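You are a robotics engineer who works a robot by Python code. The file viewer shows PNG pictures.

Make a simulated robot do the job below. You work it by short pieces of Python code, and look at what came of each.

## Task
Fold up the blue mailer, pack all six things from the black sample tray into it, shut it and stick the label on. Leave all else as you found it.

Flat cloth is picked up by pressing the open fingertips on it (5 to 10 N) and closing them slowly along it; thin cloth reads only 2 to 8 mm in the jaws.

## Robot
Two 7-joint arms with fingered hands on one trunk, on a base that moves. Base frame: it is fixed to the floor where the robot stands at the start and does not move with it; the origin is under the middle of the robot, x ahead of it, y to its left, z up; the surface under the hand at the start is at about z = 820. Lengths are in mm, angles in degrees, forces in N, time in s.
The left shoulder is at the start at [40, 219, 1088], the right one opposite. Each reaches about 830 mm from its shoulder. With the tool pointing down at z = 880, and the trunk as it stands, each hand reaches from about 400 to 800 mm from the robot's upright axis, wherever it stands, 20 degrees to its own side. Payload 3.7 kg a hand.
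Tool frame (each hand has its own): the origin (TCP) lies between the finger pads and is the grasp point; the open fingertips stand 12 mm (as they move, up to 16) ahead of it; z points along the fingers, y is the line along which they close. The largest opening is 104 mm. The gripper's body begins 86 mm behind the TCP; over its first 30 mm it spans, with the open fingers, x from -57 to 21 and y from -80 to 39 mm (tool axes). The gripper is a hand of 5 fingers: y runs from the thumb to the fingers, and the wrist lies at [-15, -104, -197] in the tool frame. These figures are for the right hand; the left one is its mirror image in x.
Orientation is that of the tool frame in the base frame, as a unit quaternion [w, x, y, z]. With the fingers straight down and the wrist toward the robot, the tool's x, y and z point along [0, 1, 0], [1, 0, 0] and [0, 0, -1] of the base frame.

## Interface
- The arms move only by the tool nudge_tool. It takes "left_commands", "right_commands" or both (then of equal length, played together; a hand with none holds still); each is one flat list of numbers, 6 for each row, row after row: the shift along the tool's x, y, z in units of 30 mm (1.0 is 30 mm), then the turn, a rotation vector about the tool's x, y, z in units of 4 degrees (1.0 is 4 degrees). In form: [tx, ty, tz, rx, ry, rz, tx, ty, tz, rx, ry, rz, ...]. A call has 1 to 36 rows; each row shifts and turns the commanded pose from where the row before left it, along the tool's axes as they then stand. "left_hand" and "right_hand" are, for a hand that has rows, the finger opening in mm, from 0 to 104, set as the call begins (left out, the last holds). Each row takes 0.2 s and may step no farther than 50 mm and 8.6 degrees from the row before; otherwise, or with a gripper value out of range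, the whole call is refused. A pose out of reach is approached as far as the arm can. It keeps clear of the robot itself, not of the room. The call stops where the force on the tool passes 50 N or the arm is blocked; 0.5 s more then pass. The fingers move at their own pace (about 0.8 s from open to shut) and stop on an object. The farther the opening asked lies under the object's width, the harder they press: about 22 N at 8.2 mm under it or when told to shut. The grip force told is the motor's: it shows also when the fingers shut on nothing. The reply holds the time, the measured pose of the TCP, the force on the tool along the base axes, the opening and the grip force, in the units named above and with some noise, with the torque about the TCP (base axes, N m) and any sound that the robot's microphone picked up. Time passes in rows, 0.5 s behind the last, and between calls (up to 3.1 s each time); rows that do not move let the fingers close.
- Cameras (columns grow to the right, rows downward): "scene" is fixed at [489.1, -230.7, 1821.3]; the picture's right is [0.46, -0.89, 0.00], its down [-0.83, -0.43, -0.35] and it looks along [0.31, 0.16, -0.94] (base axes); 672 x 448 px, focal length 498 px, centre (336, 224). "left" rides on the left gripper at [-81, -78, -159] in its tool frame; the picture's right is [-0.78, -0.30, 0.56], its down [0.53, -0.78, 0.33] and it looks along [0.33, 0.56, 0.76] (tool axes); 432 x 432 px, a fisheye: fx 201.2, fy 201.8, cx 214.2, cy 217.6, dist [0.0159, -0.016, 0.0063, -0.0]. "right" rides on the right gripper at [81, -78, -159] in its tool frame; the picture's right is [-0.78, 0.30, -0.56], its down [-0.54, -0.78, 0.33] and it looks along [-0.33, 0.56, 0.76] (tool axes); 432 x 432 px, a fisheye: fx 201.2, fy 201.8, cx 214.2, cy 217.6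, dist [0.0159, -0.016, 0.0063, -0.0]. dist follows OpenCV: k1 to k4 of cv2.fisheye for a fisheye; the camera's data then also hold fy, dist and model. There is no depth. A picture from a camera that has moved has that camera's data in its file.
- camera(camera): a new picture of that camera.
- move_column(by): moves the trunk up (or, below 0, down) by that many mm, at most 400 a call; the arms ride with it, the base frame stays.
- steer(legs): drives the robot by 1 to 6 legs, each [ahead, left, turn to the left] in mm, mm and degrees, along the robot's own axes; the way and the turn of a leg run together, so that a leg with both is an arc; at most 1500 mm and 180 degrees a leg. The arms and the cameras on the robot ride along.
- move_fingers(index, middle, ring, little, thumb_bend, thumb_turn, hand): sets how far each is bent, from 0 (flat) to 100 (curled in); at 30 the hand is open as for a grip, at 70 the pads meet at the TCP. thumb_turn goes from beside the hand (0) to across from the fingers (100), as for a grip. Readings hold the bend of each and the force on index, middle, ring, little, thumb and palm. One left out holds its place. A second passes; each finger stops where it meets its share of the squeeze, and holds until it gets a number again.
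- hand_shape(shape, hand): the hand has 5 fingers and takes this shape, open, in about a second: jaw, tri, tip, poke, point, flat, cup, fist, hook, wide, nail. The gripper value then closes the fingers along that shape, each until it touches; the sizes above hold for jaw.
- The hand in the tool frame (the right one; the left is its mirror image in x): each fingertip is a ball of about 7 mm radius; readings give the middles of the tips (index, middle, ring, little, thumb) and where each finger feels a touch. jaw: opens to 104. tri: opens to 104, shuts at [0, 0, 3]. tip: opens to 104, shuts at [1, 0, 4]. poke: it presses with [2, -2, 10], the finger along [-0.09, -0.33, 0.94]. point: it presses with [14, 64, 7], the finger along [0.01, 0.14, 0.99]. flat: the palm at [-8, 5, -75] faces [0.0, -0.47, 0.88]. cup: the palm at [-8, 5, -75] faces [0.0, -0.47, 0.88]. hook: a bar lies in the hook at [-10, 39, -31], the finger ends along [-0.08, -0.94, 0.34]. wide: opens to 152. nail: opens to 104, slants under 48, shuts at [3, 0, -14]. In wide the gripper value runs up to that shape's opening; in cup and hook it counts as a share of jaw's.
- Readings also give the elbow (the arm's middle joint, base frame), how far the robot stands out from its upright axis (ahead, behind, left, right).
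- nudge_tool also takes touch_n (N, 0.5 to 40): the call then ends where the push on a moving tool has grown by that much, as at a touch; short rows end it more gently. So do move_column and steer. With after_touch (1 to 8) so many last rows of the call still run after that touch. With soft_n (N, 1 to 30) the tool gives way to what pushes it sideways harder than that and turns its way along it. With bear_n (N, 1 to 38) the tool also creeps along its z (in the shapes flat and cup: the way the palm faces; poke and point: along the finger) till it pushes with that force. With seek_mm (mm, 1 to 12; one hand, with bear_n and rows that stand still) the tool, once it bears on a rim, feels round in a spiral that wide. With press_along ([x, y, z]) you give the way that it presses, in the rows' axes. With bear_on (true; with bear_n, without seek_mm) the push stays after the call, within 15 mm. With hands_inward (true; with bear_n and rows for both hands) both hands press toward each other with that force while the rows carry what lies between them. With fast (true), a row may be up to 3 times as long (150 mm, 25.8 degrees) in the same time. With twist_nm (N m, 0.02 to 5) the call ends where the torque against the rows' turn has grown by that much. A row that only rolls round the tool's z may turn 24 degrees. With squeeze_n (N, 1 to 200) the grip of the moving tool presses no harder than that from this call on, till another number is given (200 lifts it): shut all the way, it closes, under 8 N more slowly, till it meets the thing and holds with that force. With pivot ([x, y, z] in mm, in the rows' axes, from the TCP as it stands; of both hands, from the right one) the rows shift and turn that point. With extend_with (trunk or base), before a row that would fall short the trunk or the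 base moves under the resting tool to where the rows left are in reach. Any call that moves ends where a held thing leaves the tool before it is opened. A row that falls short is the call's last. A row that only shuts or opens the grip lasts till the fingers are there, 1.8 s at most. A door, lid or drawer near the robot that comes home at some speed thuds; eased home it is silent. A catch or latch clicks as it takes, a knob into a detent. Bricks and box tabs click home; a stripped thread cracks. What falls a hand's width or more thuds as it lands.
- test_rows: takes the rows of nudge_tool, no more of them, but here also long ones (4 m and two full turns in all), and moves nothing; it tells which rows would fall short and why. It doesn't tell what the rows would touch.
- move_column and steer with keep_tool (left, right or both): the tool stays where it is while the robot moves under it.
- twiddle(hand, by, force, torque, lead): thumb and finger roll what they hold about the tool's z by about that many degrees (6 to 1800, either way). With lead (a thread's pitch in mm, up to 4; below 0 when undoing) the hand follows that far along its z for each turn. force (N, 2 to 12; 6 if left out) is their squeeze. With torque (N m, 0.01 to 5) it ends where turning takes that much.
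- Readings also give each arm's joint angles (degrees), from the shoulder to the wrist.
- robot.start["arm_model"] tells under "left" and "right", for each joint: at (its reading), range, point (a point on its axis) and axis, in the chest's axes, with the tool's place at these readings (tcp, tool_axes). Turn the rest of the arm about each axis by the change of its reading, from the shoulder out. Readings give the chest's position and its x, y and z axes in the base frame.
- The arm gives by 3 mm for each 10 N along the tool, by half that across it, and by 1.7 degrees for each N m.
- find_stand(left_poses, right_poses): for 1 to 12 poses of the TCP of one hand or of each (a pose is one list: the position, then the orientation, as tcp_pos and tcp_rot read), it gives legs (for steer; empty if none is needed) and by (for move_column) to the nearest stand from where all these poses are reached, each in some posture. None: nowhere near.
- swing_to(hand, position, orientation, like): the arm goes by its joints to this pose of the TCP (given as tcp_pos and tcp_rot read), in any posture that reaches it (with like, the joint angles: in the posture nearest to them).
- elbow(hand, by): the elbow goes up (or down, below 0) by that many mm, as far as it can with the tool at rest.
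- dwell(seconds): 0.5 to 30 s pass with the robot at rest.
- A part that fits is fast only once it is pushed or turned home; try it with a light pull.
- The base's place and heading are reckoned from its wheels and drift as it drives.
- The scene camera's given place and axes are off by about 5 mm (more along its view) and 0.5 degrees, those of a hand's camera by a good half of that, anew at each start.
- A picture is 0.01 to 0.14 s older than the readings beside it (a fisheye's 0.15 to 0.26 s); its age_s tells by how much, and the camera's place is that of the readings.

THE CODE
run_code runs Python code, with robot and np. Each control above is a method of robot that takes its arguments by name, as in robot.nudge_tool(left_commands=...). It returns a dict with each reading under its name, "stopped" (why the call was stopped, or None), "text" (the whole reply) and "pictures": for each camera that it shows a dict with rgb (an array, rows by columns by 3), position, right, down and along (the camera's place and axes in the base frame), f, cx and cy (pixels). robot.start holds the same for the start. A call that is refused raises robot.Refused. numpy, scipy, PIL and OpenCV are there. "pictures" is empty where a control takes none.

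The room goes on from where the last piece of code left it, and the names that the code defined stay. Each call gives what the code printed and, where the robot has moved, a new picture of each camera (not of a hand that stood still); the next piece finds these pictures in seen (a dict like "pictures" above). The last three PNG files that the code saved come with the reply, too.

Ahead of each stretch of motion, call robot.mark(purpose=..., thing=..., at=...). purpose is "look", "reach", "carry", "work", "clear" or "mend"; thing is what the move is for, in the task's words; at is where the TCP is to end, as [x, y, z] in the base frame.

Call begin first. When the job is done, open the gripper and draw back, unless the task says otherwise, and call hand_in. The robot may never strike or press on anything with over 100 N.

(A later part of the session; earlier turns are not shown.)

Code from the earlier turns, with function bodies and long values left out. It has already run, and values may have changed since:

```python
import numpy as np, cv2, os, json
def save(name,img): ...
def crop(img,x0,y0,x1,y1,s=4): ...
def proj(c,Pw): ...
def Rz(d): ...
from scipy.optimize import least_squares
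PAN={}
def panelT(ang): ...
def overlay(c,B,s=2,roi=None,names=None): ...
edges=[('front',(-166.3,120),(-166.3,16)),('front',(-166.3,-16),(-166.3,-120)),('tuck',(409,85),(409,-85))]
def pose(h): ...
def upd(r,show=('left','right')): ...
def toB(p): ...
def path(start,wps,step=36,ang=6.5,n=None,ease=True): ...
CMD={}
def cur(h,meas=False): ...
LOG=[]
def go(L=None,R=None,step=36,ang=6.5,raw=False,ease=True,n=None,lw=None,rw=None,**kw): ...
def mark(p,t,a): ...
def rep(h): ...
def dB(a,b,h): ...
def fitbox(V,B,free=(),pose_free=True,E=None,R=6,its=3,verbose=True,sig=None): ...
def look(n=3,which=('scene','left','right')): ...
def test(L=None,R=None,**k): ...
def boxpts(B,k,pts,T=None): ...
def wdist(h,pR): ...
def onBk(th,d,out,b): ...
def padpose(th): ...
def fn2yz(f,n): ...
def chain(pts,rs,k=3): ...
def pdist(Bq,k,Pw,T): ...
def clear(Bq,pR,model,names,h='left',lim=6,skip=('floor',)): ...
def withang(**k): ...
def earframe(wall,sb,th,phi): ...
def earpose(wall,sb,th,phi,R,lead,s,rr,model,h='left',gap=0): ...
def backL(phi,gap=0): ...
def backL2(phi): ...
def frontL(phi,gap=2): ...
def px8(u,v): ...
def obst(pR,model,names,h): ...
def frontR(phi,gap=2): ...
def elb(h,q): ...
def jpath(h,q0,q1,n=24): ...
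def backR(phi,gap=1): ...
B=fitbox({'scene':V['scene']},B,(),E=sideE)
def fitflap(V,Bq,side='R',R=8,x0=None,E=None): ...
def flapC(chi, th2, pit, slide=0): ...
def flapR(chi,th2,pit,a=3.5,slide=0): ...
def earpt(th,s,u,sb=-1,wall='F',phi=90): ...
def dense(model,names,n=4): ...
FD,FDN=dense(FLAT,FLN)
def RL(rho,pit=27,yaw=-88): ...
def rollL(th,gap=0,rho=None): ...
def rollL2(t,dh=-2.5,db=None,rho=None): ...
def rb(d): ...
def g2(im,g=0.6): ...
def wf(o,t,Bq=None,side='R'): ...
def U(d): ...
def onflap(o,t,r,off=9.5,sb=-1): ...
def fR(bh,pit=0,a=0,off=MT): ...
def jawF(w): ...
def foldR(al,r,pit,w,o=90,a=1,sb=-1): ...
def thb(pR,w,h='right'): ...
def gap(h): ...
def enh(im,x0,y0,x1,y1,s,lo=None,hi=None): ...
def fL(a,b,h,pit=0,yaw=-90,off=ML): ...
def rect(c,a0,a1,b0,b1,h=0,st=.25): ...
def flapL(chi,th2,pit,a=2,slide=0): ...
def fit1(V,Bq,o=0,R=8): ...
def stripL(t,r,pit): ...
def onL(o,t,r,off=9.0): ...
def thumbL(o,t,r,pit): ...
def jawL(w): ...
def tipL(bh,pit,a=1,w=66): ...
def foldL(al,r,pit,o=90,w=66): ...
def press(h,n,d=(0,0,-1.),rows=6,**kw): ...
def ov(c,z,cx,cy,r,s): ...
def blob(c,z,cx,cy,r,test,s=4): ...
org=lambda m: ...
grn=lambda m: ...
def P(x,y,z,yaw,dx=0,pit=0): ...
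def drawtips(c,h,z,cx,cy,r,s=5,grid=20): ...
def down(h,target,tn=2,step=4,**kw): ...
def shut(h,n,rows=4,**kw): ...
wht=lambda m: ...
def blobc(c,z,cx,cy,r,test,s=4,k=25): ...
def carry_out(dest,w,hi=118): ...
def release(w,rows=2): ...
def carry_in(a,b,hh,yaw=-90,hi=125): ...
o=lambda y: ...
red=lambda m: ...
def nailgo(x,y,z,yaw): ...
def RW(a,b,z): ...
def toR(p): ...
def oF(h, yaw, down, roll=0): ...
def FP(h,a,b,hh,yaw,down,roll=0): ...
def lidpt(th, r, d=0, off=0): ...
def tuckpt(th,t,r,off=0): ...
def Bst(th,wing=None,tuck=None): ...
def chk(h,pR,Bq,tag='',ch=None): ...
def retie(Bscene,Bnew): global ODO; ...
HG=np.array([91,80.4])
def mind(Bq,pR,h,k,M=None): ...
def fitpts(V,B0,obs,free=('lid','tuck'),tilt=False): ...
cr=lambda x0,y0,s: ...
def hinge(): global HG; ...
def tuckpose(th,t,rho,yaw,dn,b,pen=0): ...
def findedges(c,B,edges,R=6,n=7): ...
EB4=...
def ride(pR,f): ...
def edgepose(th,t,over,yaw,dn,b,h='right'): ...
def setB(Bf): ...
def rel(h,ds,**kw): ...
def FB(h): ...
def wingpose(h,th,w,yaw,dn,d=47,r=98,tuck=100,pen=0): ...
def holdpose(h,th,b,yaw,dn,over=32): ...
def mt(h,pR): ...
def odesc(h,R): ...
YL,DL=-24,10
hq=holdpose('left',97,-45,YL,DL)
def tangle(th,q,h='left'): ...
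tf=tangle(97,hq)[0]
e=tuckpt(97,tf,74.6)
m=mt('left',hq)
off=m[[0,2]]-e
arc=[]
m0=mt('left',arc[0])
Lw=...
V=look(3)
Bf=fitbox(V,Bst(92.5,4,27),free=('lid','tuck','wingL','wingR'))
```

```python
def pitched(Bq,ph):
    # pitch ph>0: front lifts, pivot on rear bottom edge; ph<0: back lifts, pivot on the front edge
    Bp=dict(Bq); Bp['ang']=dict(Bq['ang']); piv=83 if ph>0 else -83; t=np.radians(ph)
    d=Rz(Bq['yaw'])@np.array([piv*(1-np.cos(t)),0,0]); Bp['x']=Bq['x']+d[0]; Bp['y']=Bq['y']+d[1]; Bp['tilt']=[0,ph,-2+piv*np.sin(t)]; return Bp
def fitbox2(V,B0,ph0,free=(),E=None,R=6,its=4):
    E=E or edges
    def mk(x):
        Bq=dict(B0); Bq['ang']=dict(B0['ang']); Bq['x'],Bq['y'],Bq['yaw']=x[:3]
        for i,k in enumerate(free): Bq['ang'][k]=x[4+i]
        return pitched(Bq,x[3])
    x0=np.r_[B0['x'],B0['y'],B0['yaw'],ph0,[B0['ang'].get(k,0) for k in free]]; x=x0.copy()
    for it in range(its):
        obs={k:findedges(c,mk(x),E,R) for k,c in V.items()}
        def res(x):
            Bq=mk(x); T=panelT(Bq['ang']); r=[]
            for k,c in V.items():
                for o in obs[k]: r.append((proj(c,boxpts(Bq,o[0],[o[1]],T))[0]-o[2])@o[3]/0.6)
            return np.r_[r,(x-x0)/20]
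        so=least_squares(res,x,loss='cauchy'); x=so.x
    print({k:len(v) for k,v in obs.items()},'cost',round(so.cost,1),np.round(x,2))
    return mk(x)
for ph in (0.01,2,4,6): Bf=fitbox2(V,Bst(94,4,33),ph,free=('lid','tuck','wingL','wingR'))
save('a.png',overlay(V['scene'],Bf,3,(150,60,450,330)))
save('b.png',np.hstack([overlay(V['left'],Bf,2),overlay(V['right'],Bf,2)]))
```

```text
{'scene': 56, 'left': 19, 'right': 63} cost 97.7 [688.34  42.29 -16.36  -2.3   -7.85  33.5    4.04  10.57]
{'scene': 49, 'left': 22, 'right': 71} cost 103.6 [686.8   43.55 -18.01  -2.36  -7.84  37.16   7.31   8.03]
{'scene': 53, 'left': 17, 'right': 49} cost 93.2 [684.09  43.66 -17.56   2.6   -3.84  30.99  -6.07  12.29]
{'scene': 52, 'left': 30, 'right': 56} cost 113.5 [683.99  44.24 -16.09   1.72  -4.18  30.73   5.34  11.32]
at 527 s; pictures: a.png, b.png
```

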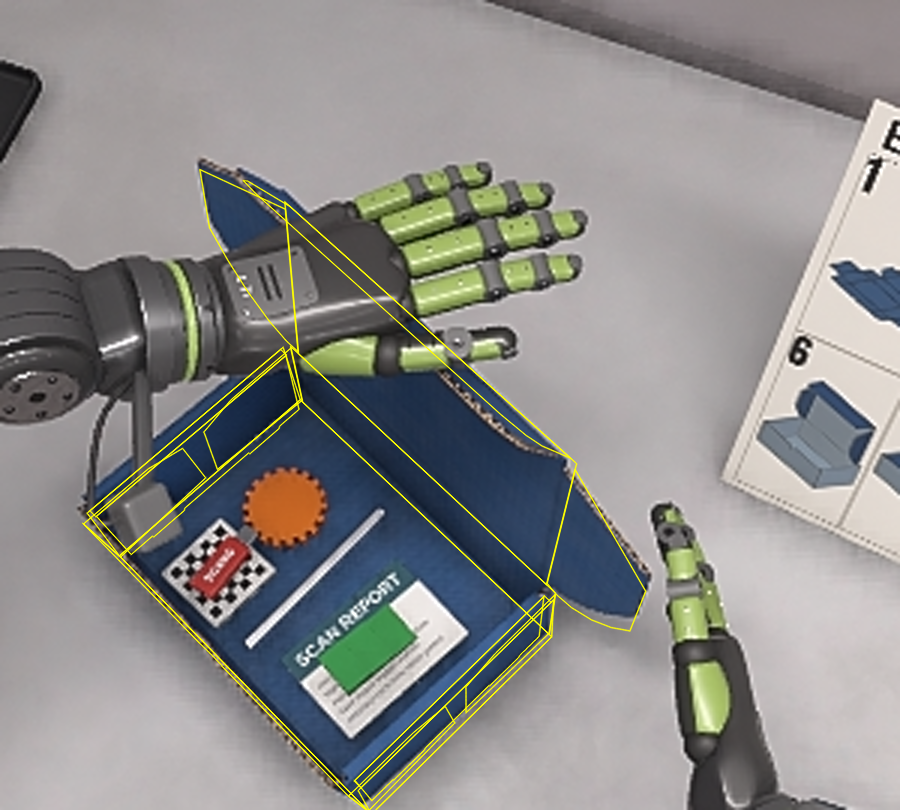

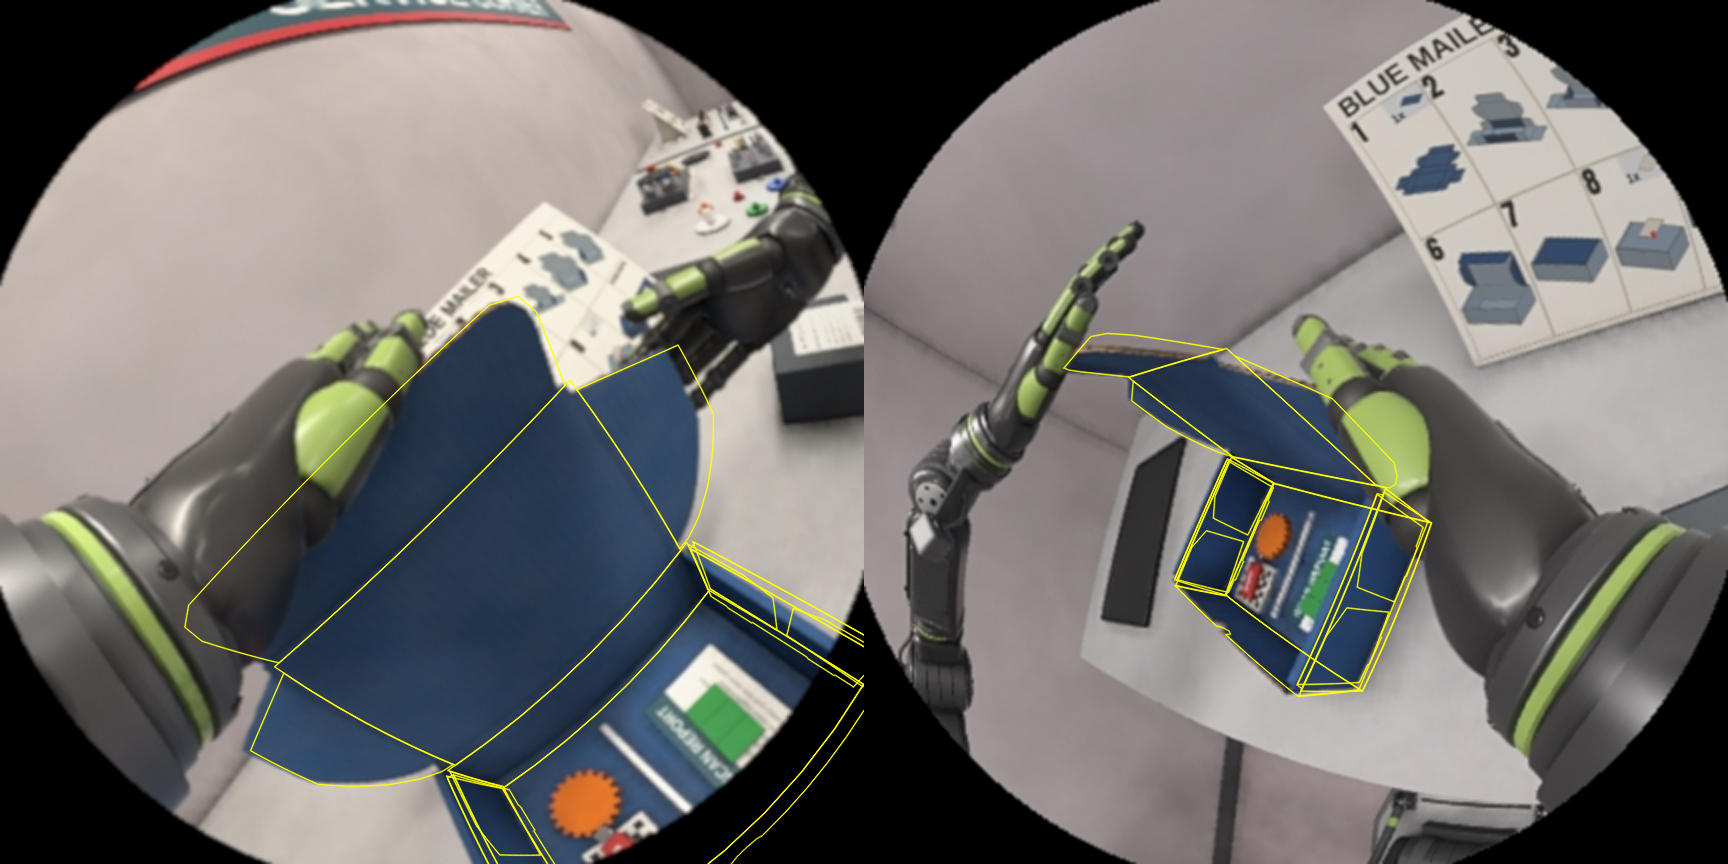

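```python
Bq=Bst(96,4,32)
save('a.png',np.hstack([g2(crop(V['scene']['rgb'],165,100,385,340,4),.7),g2(overlay(V['scene'],Bq,4,(165,100,385,340)),.7)]))
save('b.png',np.hstack([g2(crop(V['right']['rgb'],80,150,300,370,4),.7),g2(overlay(V['right'],Bq,4,(80,150,300,370)),.7)]))
save('c.png',np.hstack([g2(crop(V['left']['rgb'],100,130,432,432,3),.7),g2(overlay(V['left'],Bq,3,(100,130,432,432)),.7)]))
print({k:(v[3]) for k,v in PAN.items() if k in('front','topR','topL','back','wingR','floor')})
```

```text
{'floor': [(85.3, 129.0), (85.3, -129.0), (-85.3, -129.0), (-85.3, 129.0)], 'front': [(-85.3, 126.5), (-166.3, 126.5), (-166.3, 10.5), (-159, 7.4), (-155.8, 0), (-159, -7.4), (-166.3, -10.5), (-166.3, -126.5), (-85.3, -126.5)], 'back': [(85.3, 126.5), (167.5, 126.5), (167.5, -126.5), (85.3, -126.5)], 'topL': [(83, 212), (83, 218), (-83, 218), (-83, 212)], 'topR': [(83, -212), (83, -218), (-83, -218), (-83, -212)], 'wingR': [(170, -118.5), (172, -129), (181, -144), (198, -162), (219, -178), (242, -191.5), (300.5, -191.5), (326, -118.5)]}
at 527 s; pictures: a.png, b.png, c.png
```

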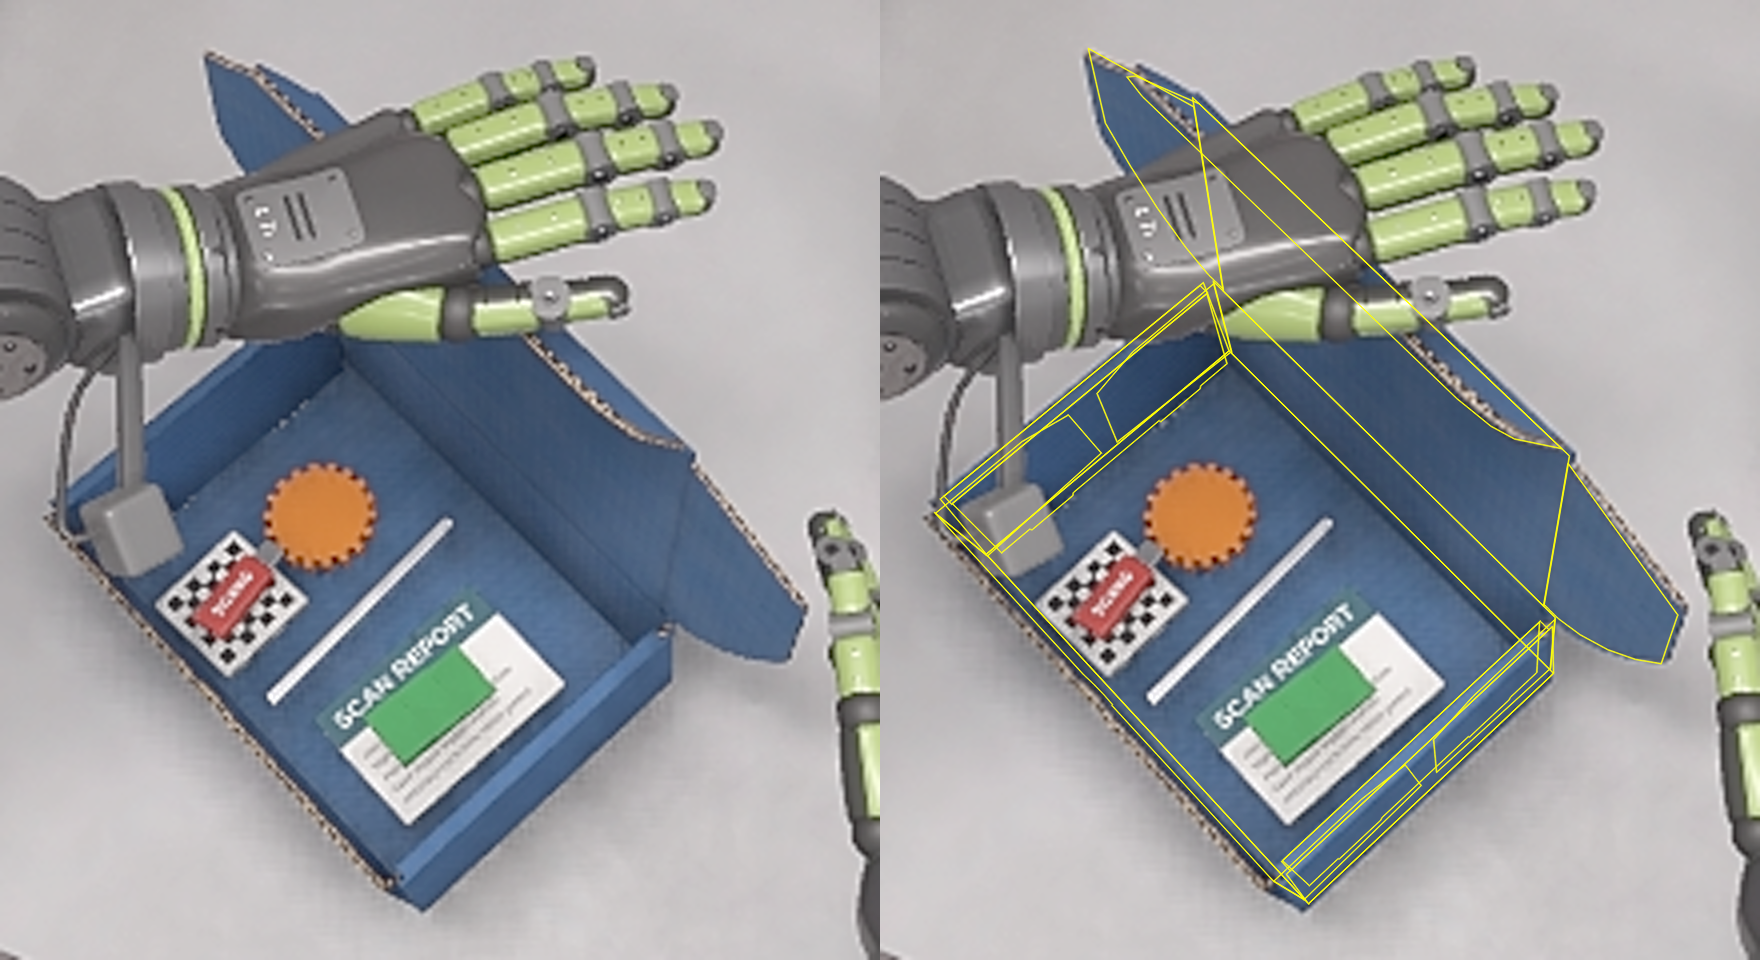

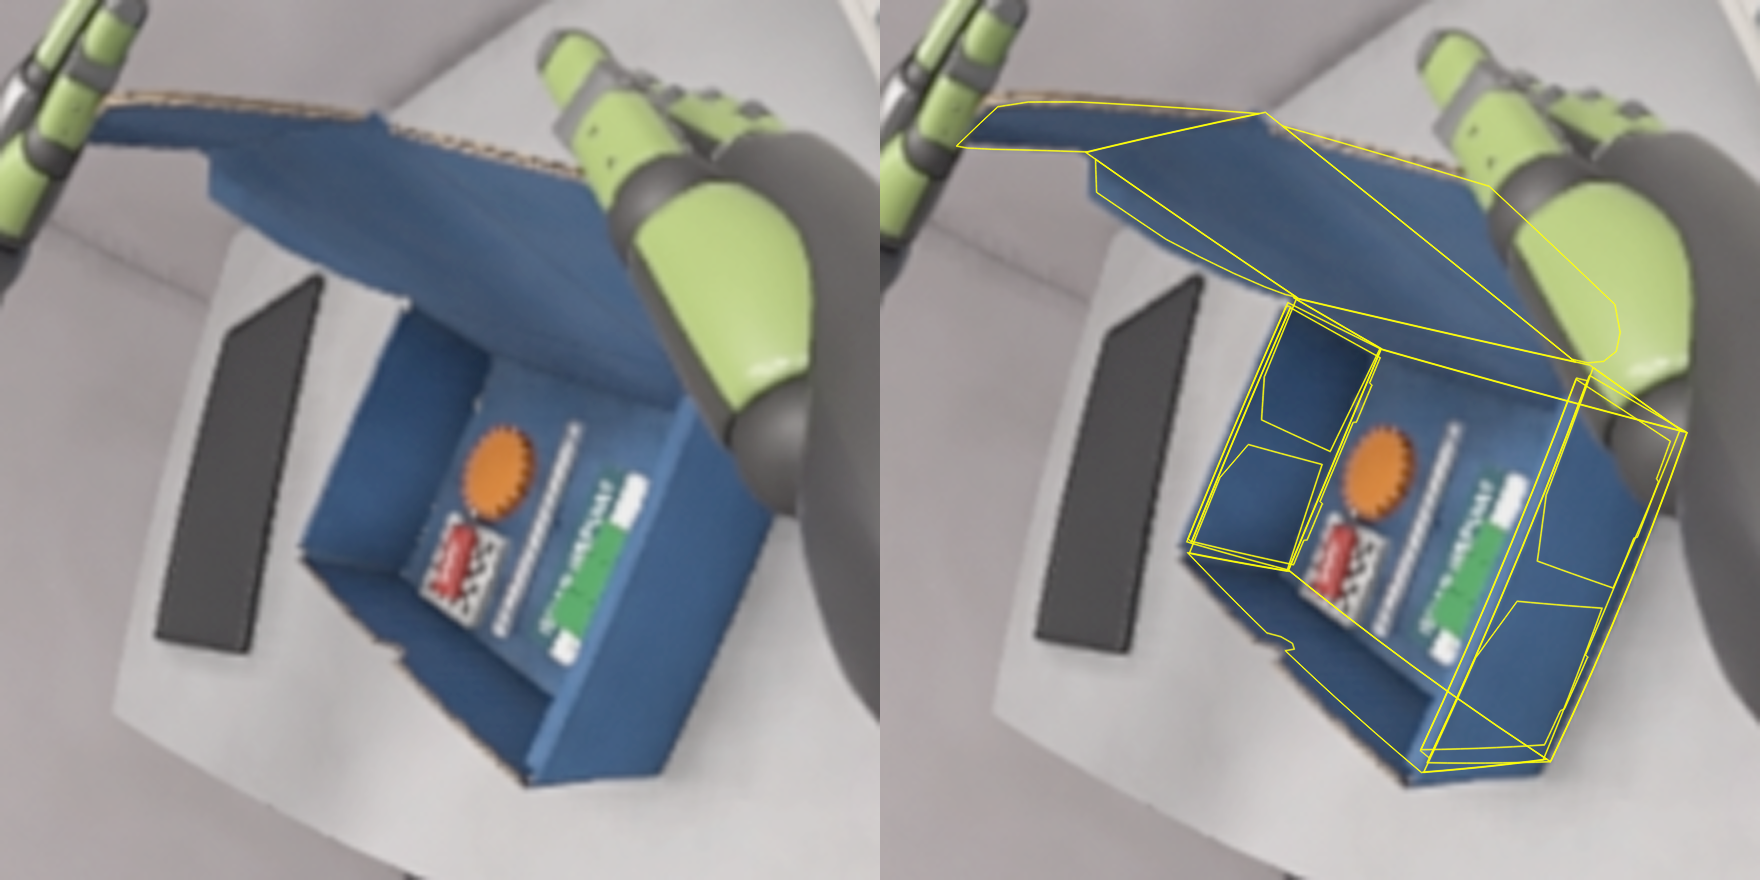

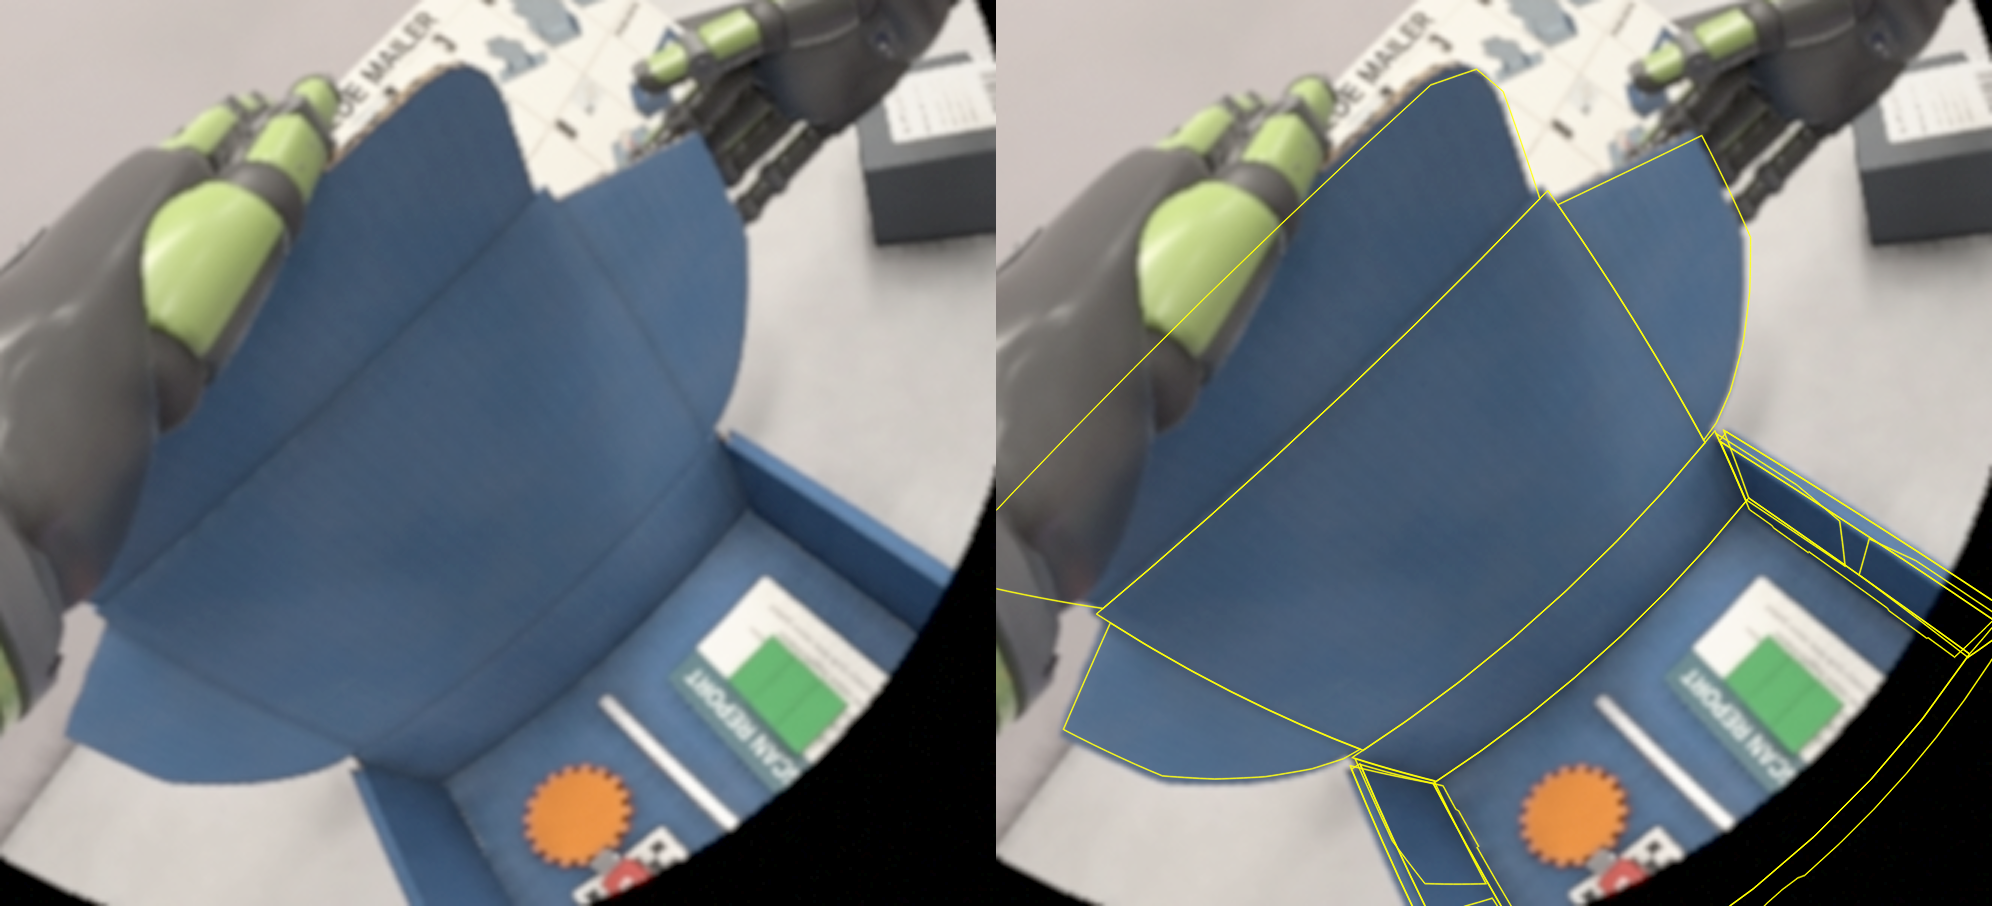

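```python
def U(o,s,p): return (np.array(p)+.5)/s-.5+np.array(o)
S_=lambda p:U((165,100),4,p); R_=lambda p:U((80,150),4,p); L_=lambda p:U((100,130),3,p)
obs=[('scene','front',(-166.3,126.5),S_((47,517))),('scene','front',(-166.3,-126.5),S_((386,885))),('scene','floor',(-85.3,-129),S_((421,908))),('scene','floor',(85.3,-129),S_((671,681))),
('scene','lid',(333,-118.5),S_((693,455))),('scene','wingR',(300.5,-191.5),S_((805,607))),('scene','wingR',(242,-191.5),S_((789,660))),('scene','wingL',(300.5,191.5),S_((207,53))),('scene','lid',(333,118.5),S_((319,95))),
('right','front',(-166.3,126.5),R_((301,557))),('right','front',(-166.3,-126.5),R_((528,784))),('right','floor',(-85.3,-129),R_((660,771))),('right','lid',(333,-118.5),R_((376,114))),
('left','lid',(333,-118.5),L_((546,188))),('left','wingR',(300.5,-191.5),L_((698,134))),('left','wingL',(300.5,191.5),L_((68,735))),('left','lid',(333,118.5),L_((95,607))),('left','tuck',(409,-92),L_((450,66)))]
Bf=fitpts(V,Bst(96,4,30),obs,free=('lid','tuck','wingL','wingR'),tilt=True)
print('crease',toB(boxpts(Bf,'lid',[(333,0)])[0]),'edge',toB(boxpts(Bf,'tuck',[(409,-45)])[0]),'hinge',toB(boxpts(Bf,'lid',[(167.5,0)])[0]),'floor',np.round([toB(p) for p in boxpts(Bf,'floor',PAN['floor'][3])],1))
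save('a.png',g2(overlay(V['scene'],Bf,4,(165,100,385,340)),.7))
```

```text
[690.2  50.3 -18.   -3.9  38.    7.6  -0.7  -0.1   0.5   1.4] [ 0.1 -0.6 -0.3  0.4 -0.2  0.6 -0.7 -0.1 -0.7  0.3  0.6  0.4 -0.2  0.  -1.2 -0.1 -1.1  0.1 -0.1 -0.4  0.4 -0.6  0.3  0.1  0.8 -1.3  1.8 -1.9 -0.  -2.1 -1.3
 -0.8  1.   0.5 -0.7  5.7]
crease [105.06  -1.33 242.5 ] edge [ 66.78 -45.16 306.83] hinge [84.26 -1.64 81.29] floor [[  80.   124.9    0.4]
 [  78.7 -128.5    1. ]
 [ -88.9 -127.6    2.4]
 [ -87.5  125.8    1.8]]
at 527 s; pictures: a.png
```

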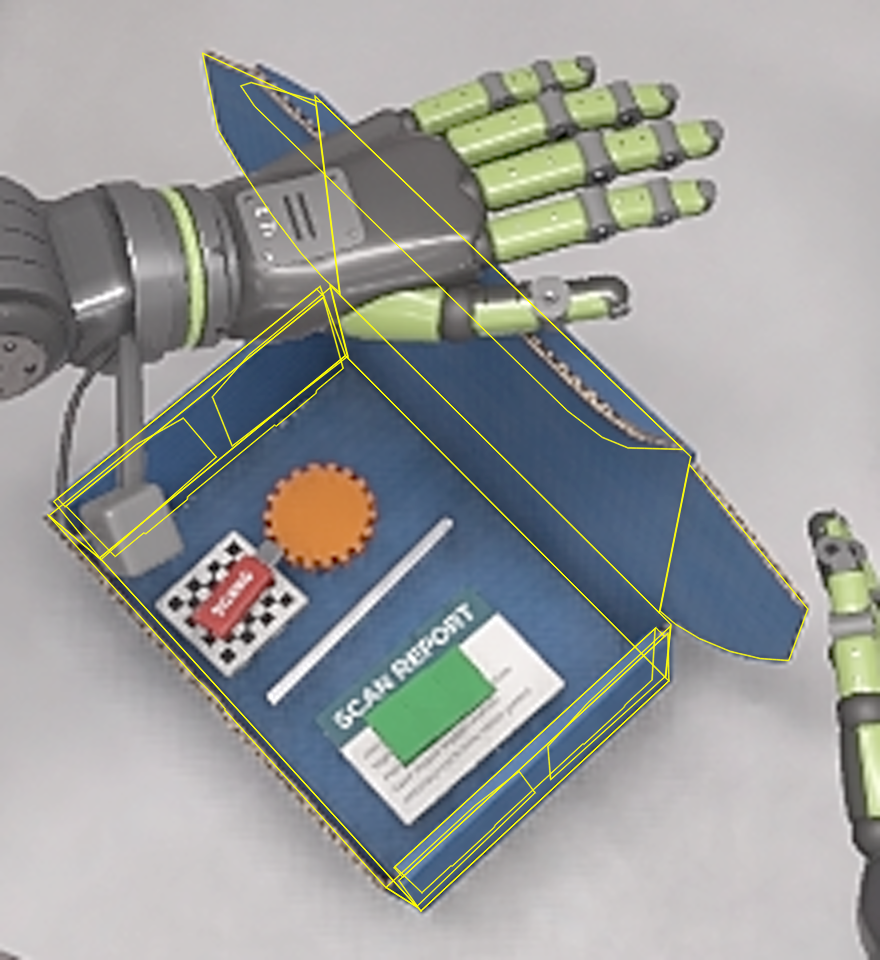

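```python
Bf['ang']['tuck']=29; Bf['ang']['lid']=-4.3
B['tilt']=[0,0,-0.5]; print(setB(Bf),HG)
m=mt('left',pose('left')); e=tuckpt(97.3,29,74.6); off=m[[0,2]]-e; print(m,e,off,mind(Bst(97.3,3,29),pose('left'),'left','tuck'))
arc=[]
for t,th in [(35,95),(45,93.5),(60,93),(75,93),(88,93.5),(99,94.5)]:
    p=tuckpt(th,t,74.6)+off; q=FP('left',p[0],m[1],p[1],YL,DL); arc.append(q)
    print(t,th,mt('left',q),mind(Bst(th,3,t),q,'left','tuck'),round(mind(Bst(th,3,t),q,'left','lid')[0]))
mark('work','fold the tuck flap and steady the lid',arc[-1][0])
r=go(L=arc,step=11,ang=3)
rep('left'); print(FB('left'),mt('left',pose('left')))
V=look(3)
Bf=fitbox(V,Bst(94.5,4,99),free=('lid','tuck','wingL','wingR'))
save('a.png',overlay(V['scene'],Bf,3,(150,60,450,330)))
save('b.png',np.hstack([overlay(V['left'],Bf,2),overlay(V['right'],Bf,2)]))
```

```text
97.3 [88.   80.12]
[184. -45. 320.] [ 81.07 310.62] [102.93   9.38] (np.float64(-4.714866389978506), 't', array([ 79., -44., 317.]))
35 95 [168. -45. 316.] (np.float64(-8.194818413698098), 't', array([ 65., -46., 310.])) 62
45 93.5 [151. -45. 308.] (np.float64(-8.188820483031671), 't', array([ 49., -46., 301.])) 56
60 93 [137. -45. 292.] (np.float64(-8.179023234831083), 't', array([ 34., -46., 286.])) 43
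75 93 [128. -45. 275.] (np.float64(-8.168257319187562), 't', array([ 26., -46., 269.])) 24
88 93.5 [127. -45. 259.] (np.float64(-8.161252590135533), 't', array([ 24., -46., 253.])) 8
99 94.5 [129. -45. 246.] (np.float64(-8.239972127180867), 't', array([ 27., -46., 239.])) -5
t 529.2 stopped: None | left joints allow a turn about the tool's z of: [0.0, 0.0]
  left pos [732.7, 13.9, 999.3] F [-1.4, -0.1, 4.5] M [-0.14, -0.1, -0.05] w 95.9 ff [0.6, 0.1, 0.0, 0.4, 3.6, 0.0] gf 0.0
   left rows 11 box [ 51.7 -21.5 176.4] err [-0.7  1.2  3.7] 0.8
  tips [[109.4, -61.0, 249.2], [55.4, -68.9, 247.3]] tool [-11.7, 97.1, -25.2] [-41.1, 57.3, -48.2]
   left_touch: [[-13.1, 85.9, -28.2], -, -, [52.7, 59.9, -44.0], [-33.8, 29.9, -53.4]]
    finger 0 box [ 98.7 -57.7 245.8]
    finger 3 box [ 98.   14.8 246. ]
    finger 4 box [ 34.8 -51.5 237.2]
[-1.3 -0.5  4.5] [127. -45. 250.]
{'scene': 63, 'left': 18, 'right': 42} cost 111.6 [685.3   43.94 -17.79  -1.42 115.27   8.39   4.46]
at 529 s; pictures: scene, left, a.png, b.png
```

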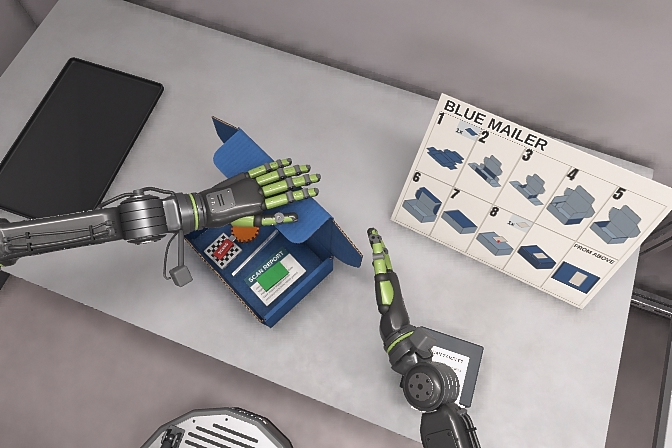

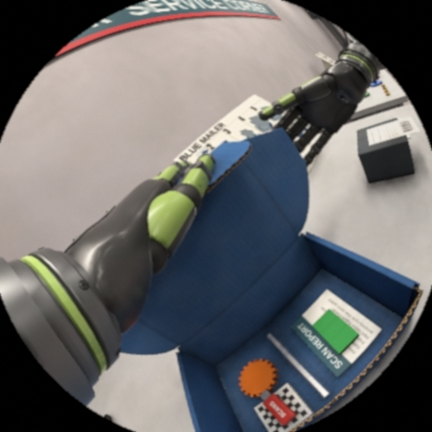

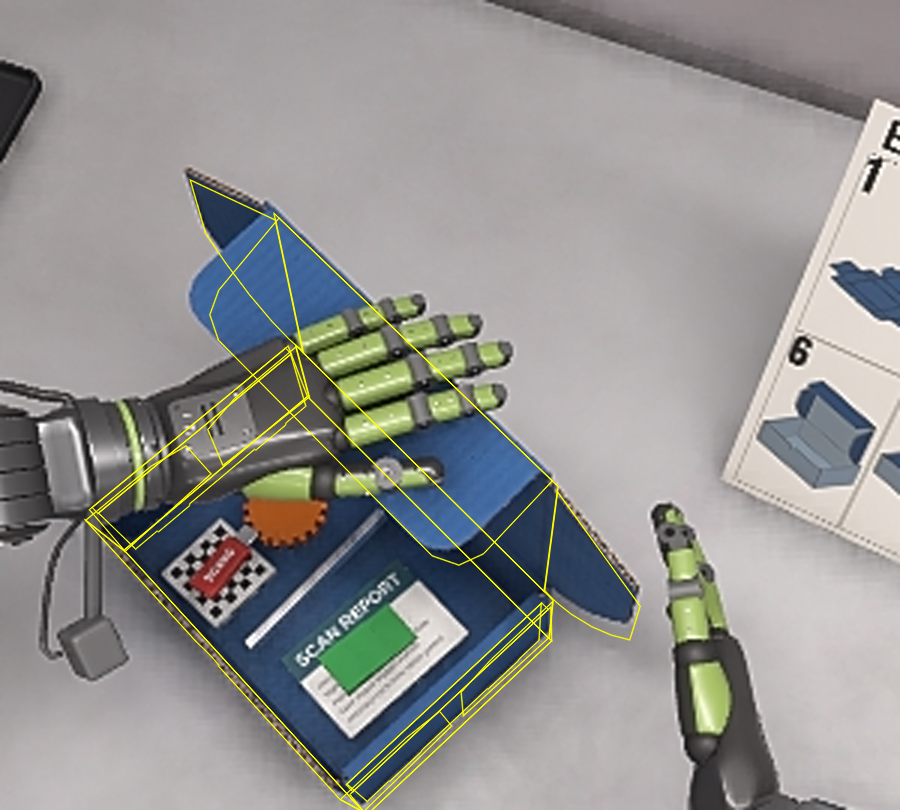

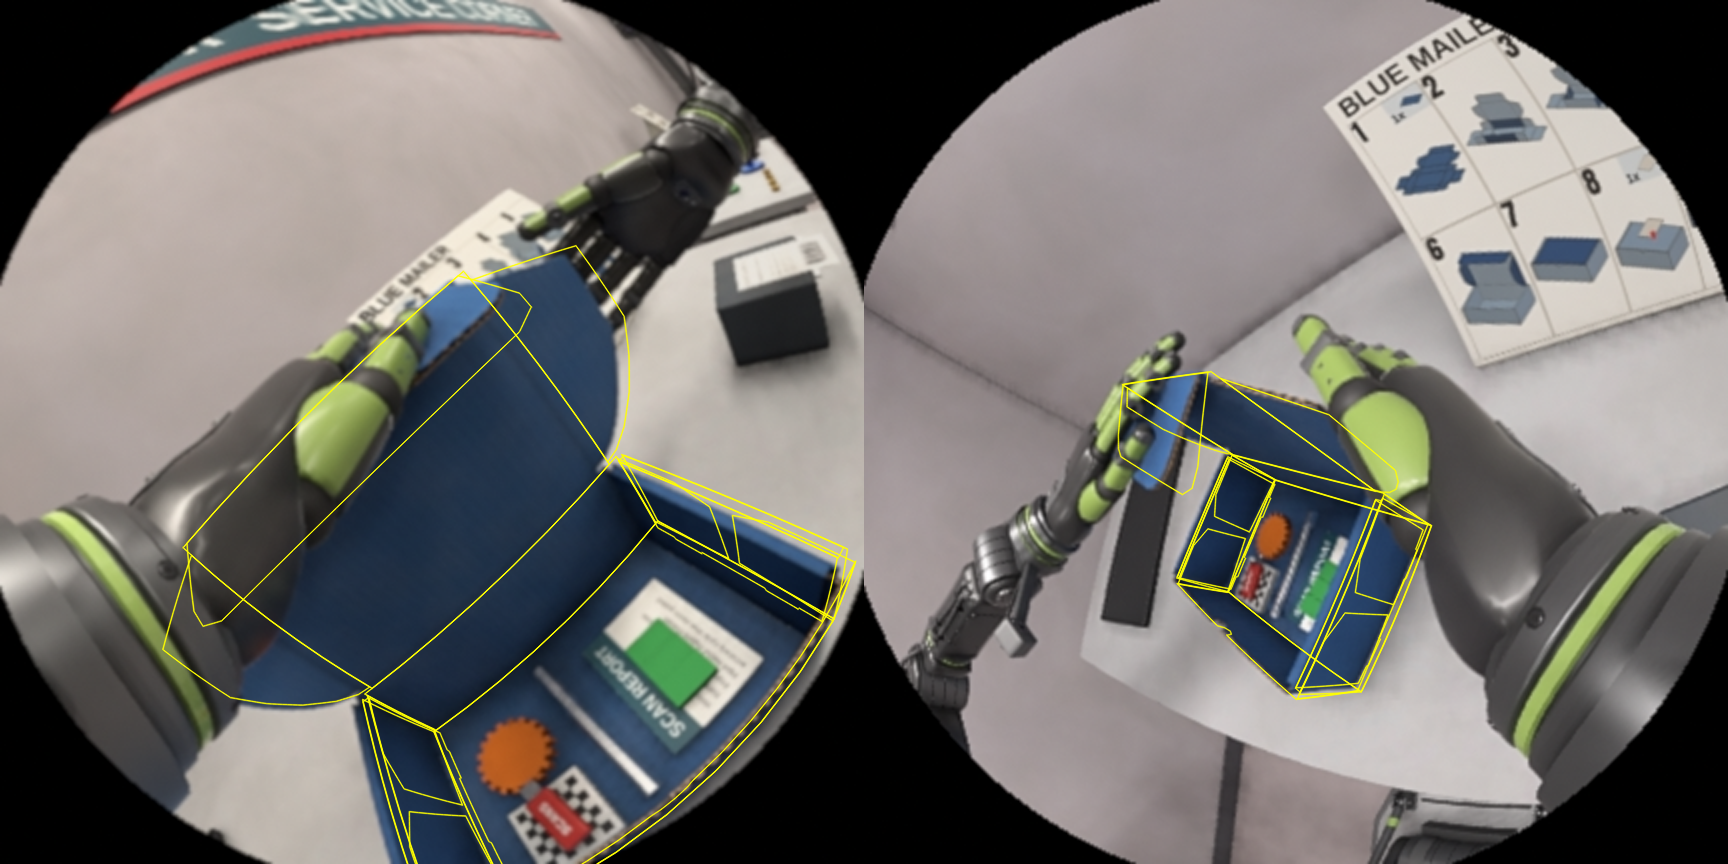

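```python
p,R=cur('left'); d=R.T@dB(2.2,0,0)/30
rows=[*d,0,0,0]*4+[0]*6*3
mark('work','steady the mailer lid',p+dB(9,0,0))
r=robot.nudge_tool(left_commands=[float(v) for v in rows],bear_n=26,bear_on=True,press_along=[float(v) for v in R.T@np.array([0,0,-1.])]); upd(r,('left',)); LOG.append(r); CMD.pop('left',None)
rep('left'); print(FB('left'),mt('left',pose('left')))
V=look(3)
Bf=fitbox(V,Bst(96.5,4,99),free=('lid','tuck','wingL','wingR'),E=EB4)
save('a.png',overlay(V['scene'],Bf,3,(150,60,450,330)))
save('b.png',np.hstack([overlay(V['left'],Bf,2),overlay(V['right'],Bf,2)]))
```

```text
t 531.3 stopped: None | left joints allow a turn about the tool's z of: [0.0, 0.0]
  left pos [743.2, 10.0, 992.7] F [0.3, -2.5, 26.9] M [-0.31, -0.89, -0.04] w 95.9 ff [7.3, 8.7, 0.2, 8.5, 2.8, 0.0] gf 0.1
  tips [[114.7, -61.3, 244.9], [65.4, -66.6, 238.8]] tool [-12.3, 95.2, -25.9] [-37.7, 57.0, -45.7]
   left_touch: [[-12.2, 87.3, -29.2], [9.4, 77.7, -35.4], -, [52.6, 61.7, -44.9], [-36.9, 55.2, -39.9]]
    finger 0 box [107.1 -57.7 243.2]
    finger 1 box [105.7 -33.3 243.4]
    finger 3 box [106.7  13.8 243.2]
    finger 4 box [ 67.5 -66.4 233. ]
[ 1.1 -2.3 26.9] [135. -45. 247.]
{'scene': 63, 'left': 36, 'right': 37} cost 64.6 [689.53  51.5  -18.22  -3.43 110.88   7.91  -1.16]
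at 531 s; pictures: scene, left, a.png, b.png
```

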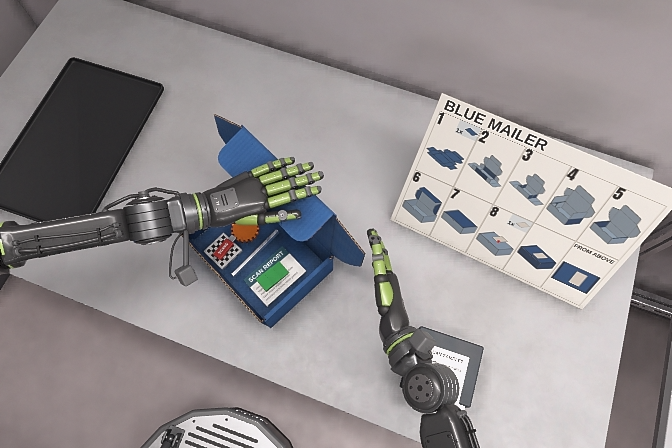

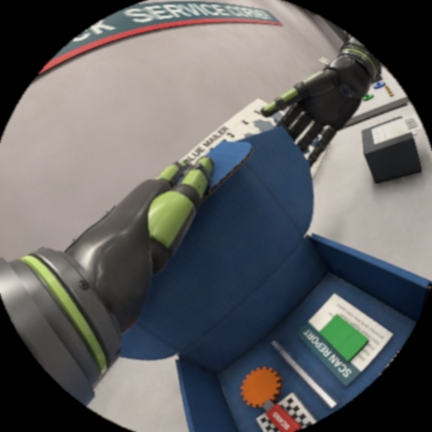

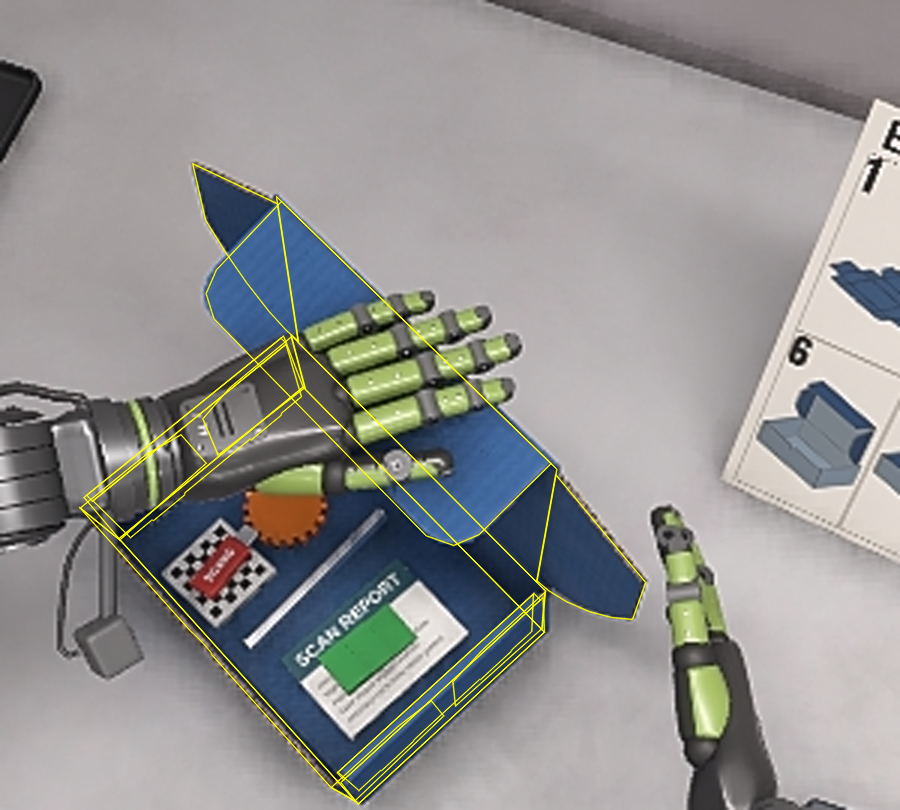

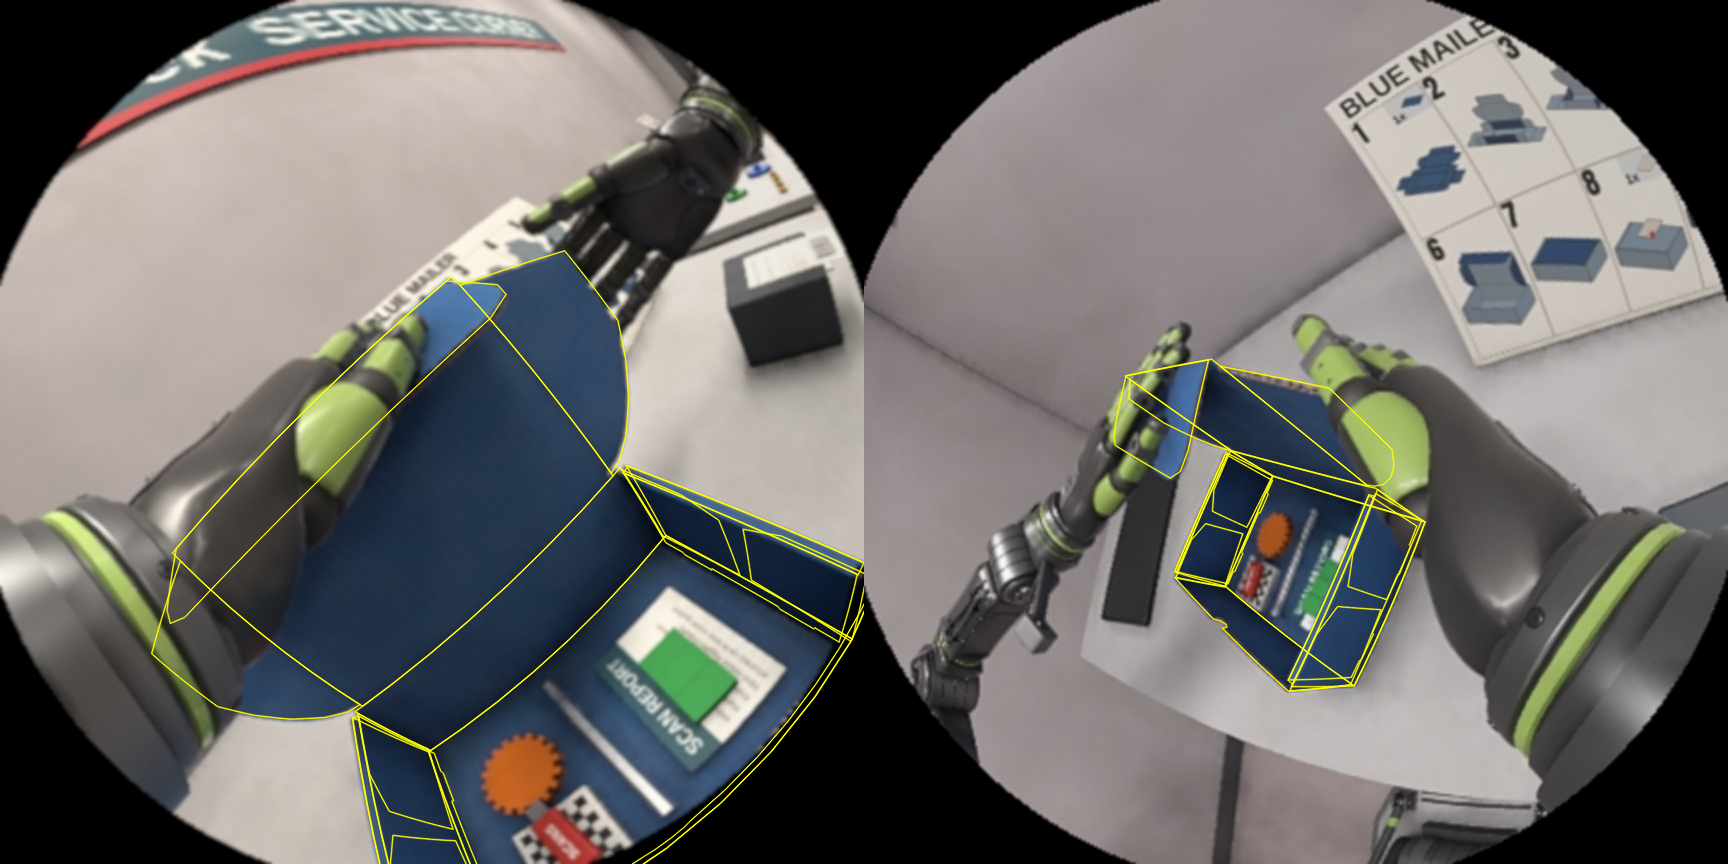

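```python
TH=setB(Bf); print(TH,HG)
ws=[-1,15,30,45,60,75,90,101]; ys=[62,60,56,52,48,45,42,42]
wr_=[wingpose('right',TH,w,y,15,tuck=110) for w,y in zip(ws,ys)]
for w,q in zip(ws,wr_): print(w,mt('right',q),mind(Bst(TH,w,110),q,'right','wingR'),clear(Bst(TH,w,110),q,FD,FDN,'right',lim=15))
print(mt('right',pose('right')))
mark('work','fold the right wing of the lid',wr_[-1][0])
r=go(R=wr_[:4],step=9,ang=3)
rep('right'); print(FB('right'),FB('left'))
V=look(3)
Bq=Bst(TH,7,110); Bq['ang']['wingR']=45
Bf=fitbox(V,Bq,free=('lid','tuck','wingL','wingR'),E=EB4)
save('a.png',overlay(V['scene'],Bf,3,(150,60,450,330)))
save('b.png',np.hstack([overlay(V['left'],Bf,2),overlay(V['right'],Bf,2)]))
```

```text
96.42911716409638 [88.   80.12]
-1 [ 132. -163.  174.] (np.float64(-0.30373129719490777), 'i', array([ 112., -194.,  206.])) wingR:i-0 low:l131
15 [ 109. -168.  176.] (np.float64(-0.07976008343824148), 'i', array([  93., -190.,  206.])) wingR:i-0 low:l134
30 [  90. -166.  178.] (np.float64(-0.434701091864401), 'i', array([  74., -184.,  208.])) wingR:i-0 low:l136
45 [  75. -159.  180.] (np.float64(-0.46812384502464255), 'i', array([  70., -160.,  205.])) wingR:i-0 low:l137
60 [  65. -151.  181.] (np.float64(-0.04859915948425986), 'i', array([  60., -151.,  206.])) wingR:i-0 low:l139
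75 [  57. -139.  182.] (np.float64(-0.36936563209846973), 'i', array([  52., -139.,  207.])) wingR:i-0 low:l140
90 [  52. -125.  183.] (np.float64(-0.25900105123562867), 'm', array([  52., -125.,  183.])) wingR:m-0 low:l140
101 [  51. -116.  183.] (np.float64(-0.08691923766677512), 'm', array([  51., -116.,  183.])) wingR:m-0 tuck:i12 low:l140
[ 151. -163.  172.]
t 535.2 stopped: None | right joints allow a turn about the tool's z of: [140.0, -360.0]
  right pos [613.1, -91.2, 1030.3] F [1.1, -2.1, 0.5] M [-0.01, -0.01, -0.1] w 0.0 ff [1.8, 0.1, 0.3, 0.1, 0.1, 0.0] gf 0.1
   right rows 11 box [ -28.  -159.4  207.4] err [-0.5 -5.5  0.2] 0.8
  tips [[74.9, -167.4, 204.5], [42.8, -187.3, 244.3]] tool [12.3, 98.9, -26.9] [41.1, 56.8, -47.2]
   right_touch: [[12.2, 91.5, -25.0], -, [-33.5, 92.0, -20.1], -, -]
    finger 0 box [  67.4 -166.7  205.6]
    finger 2 box [  59.5 -171.8  160.6]
[ 1.7 -1.7  0.5] [-1.2 -1.5 24.1]
{'scene': 50, 'left': 36, 'right': 32} cost 54.2 [689.63  51.59 -17.91  -3.7  105.96   7.43  45.44]
at 535 s; pictures: scene, right, left, a.png, b.png
```

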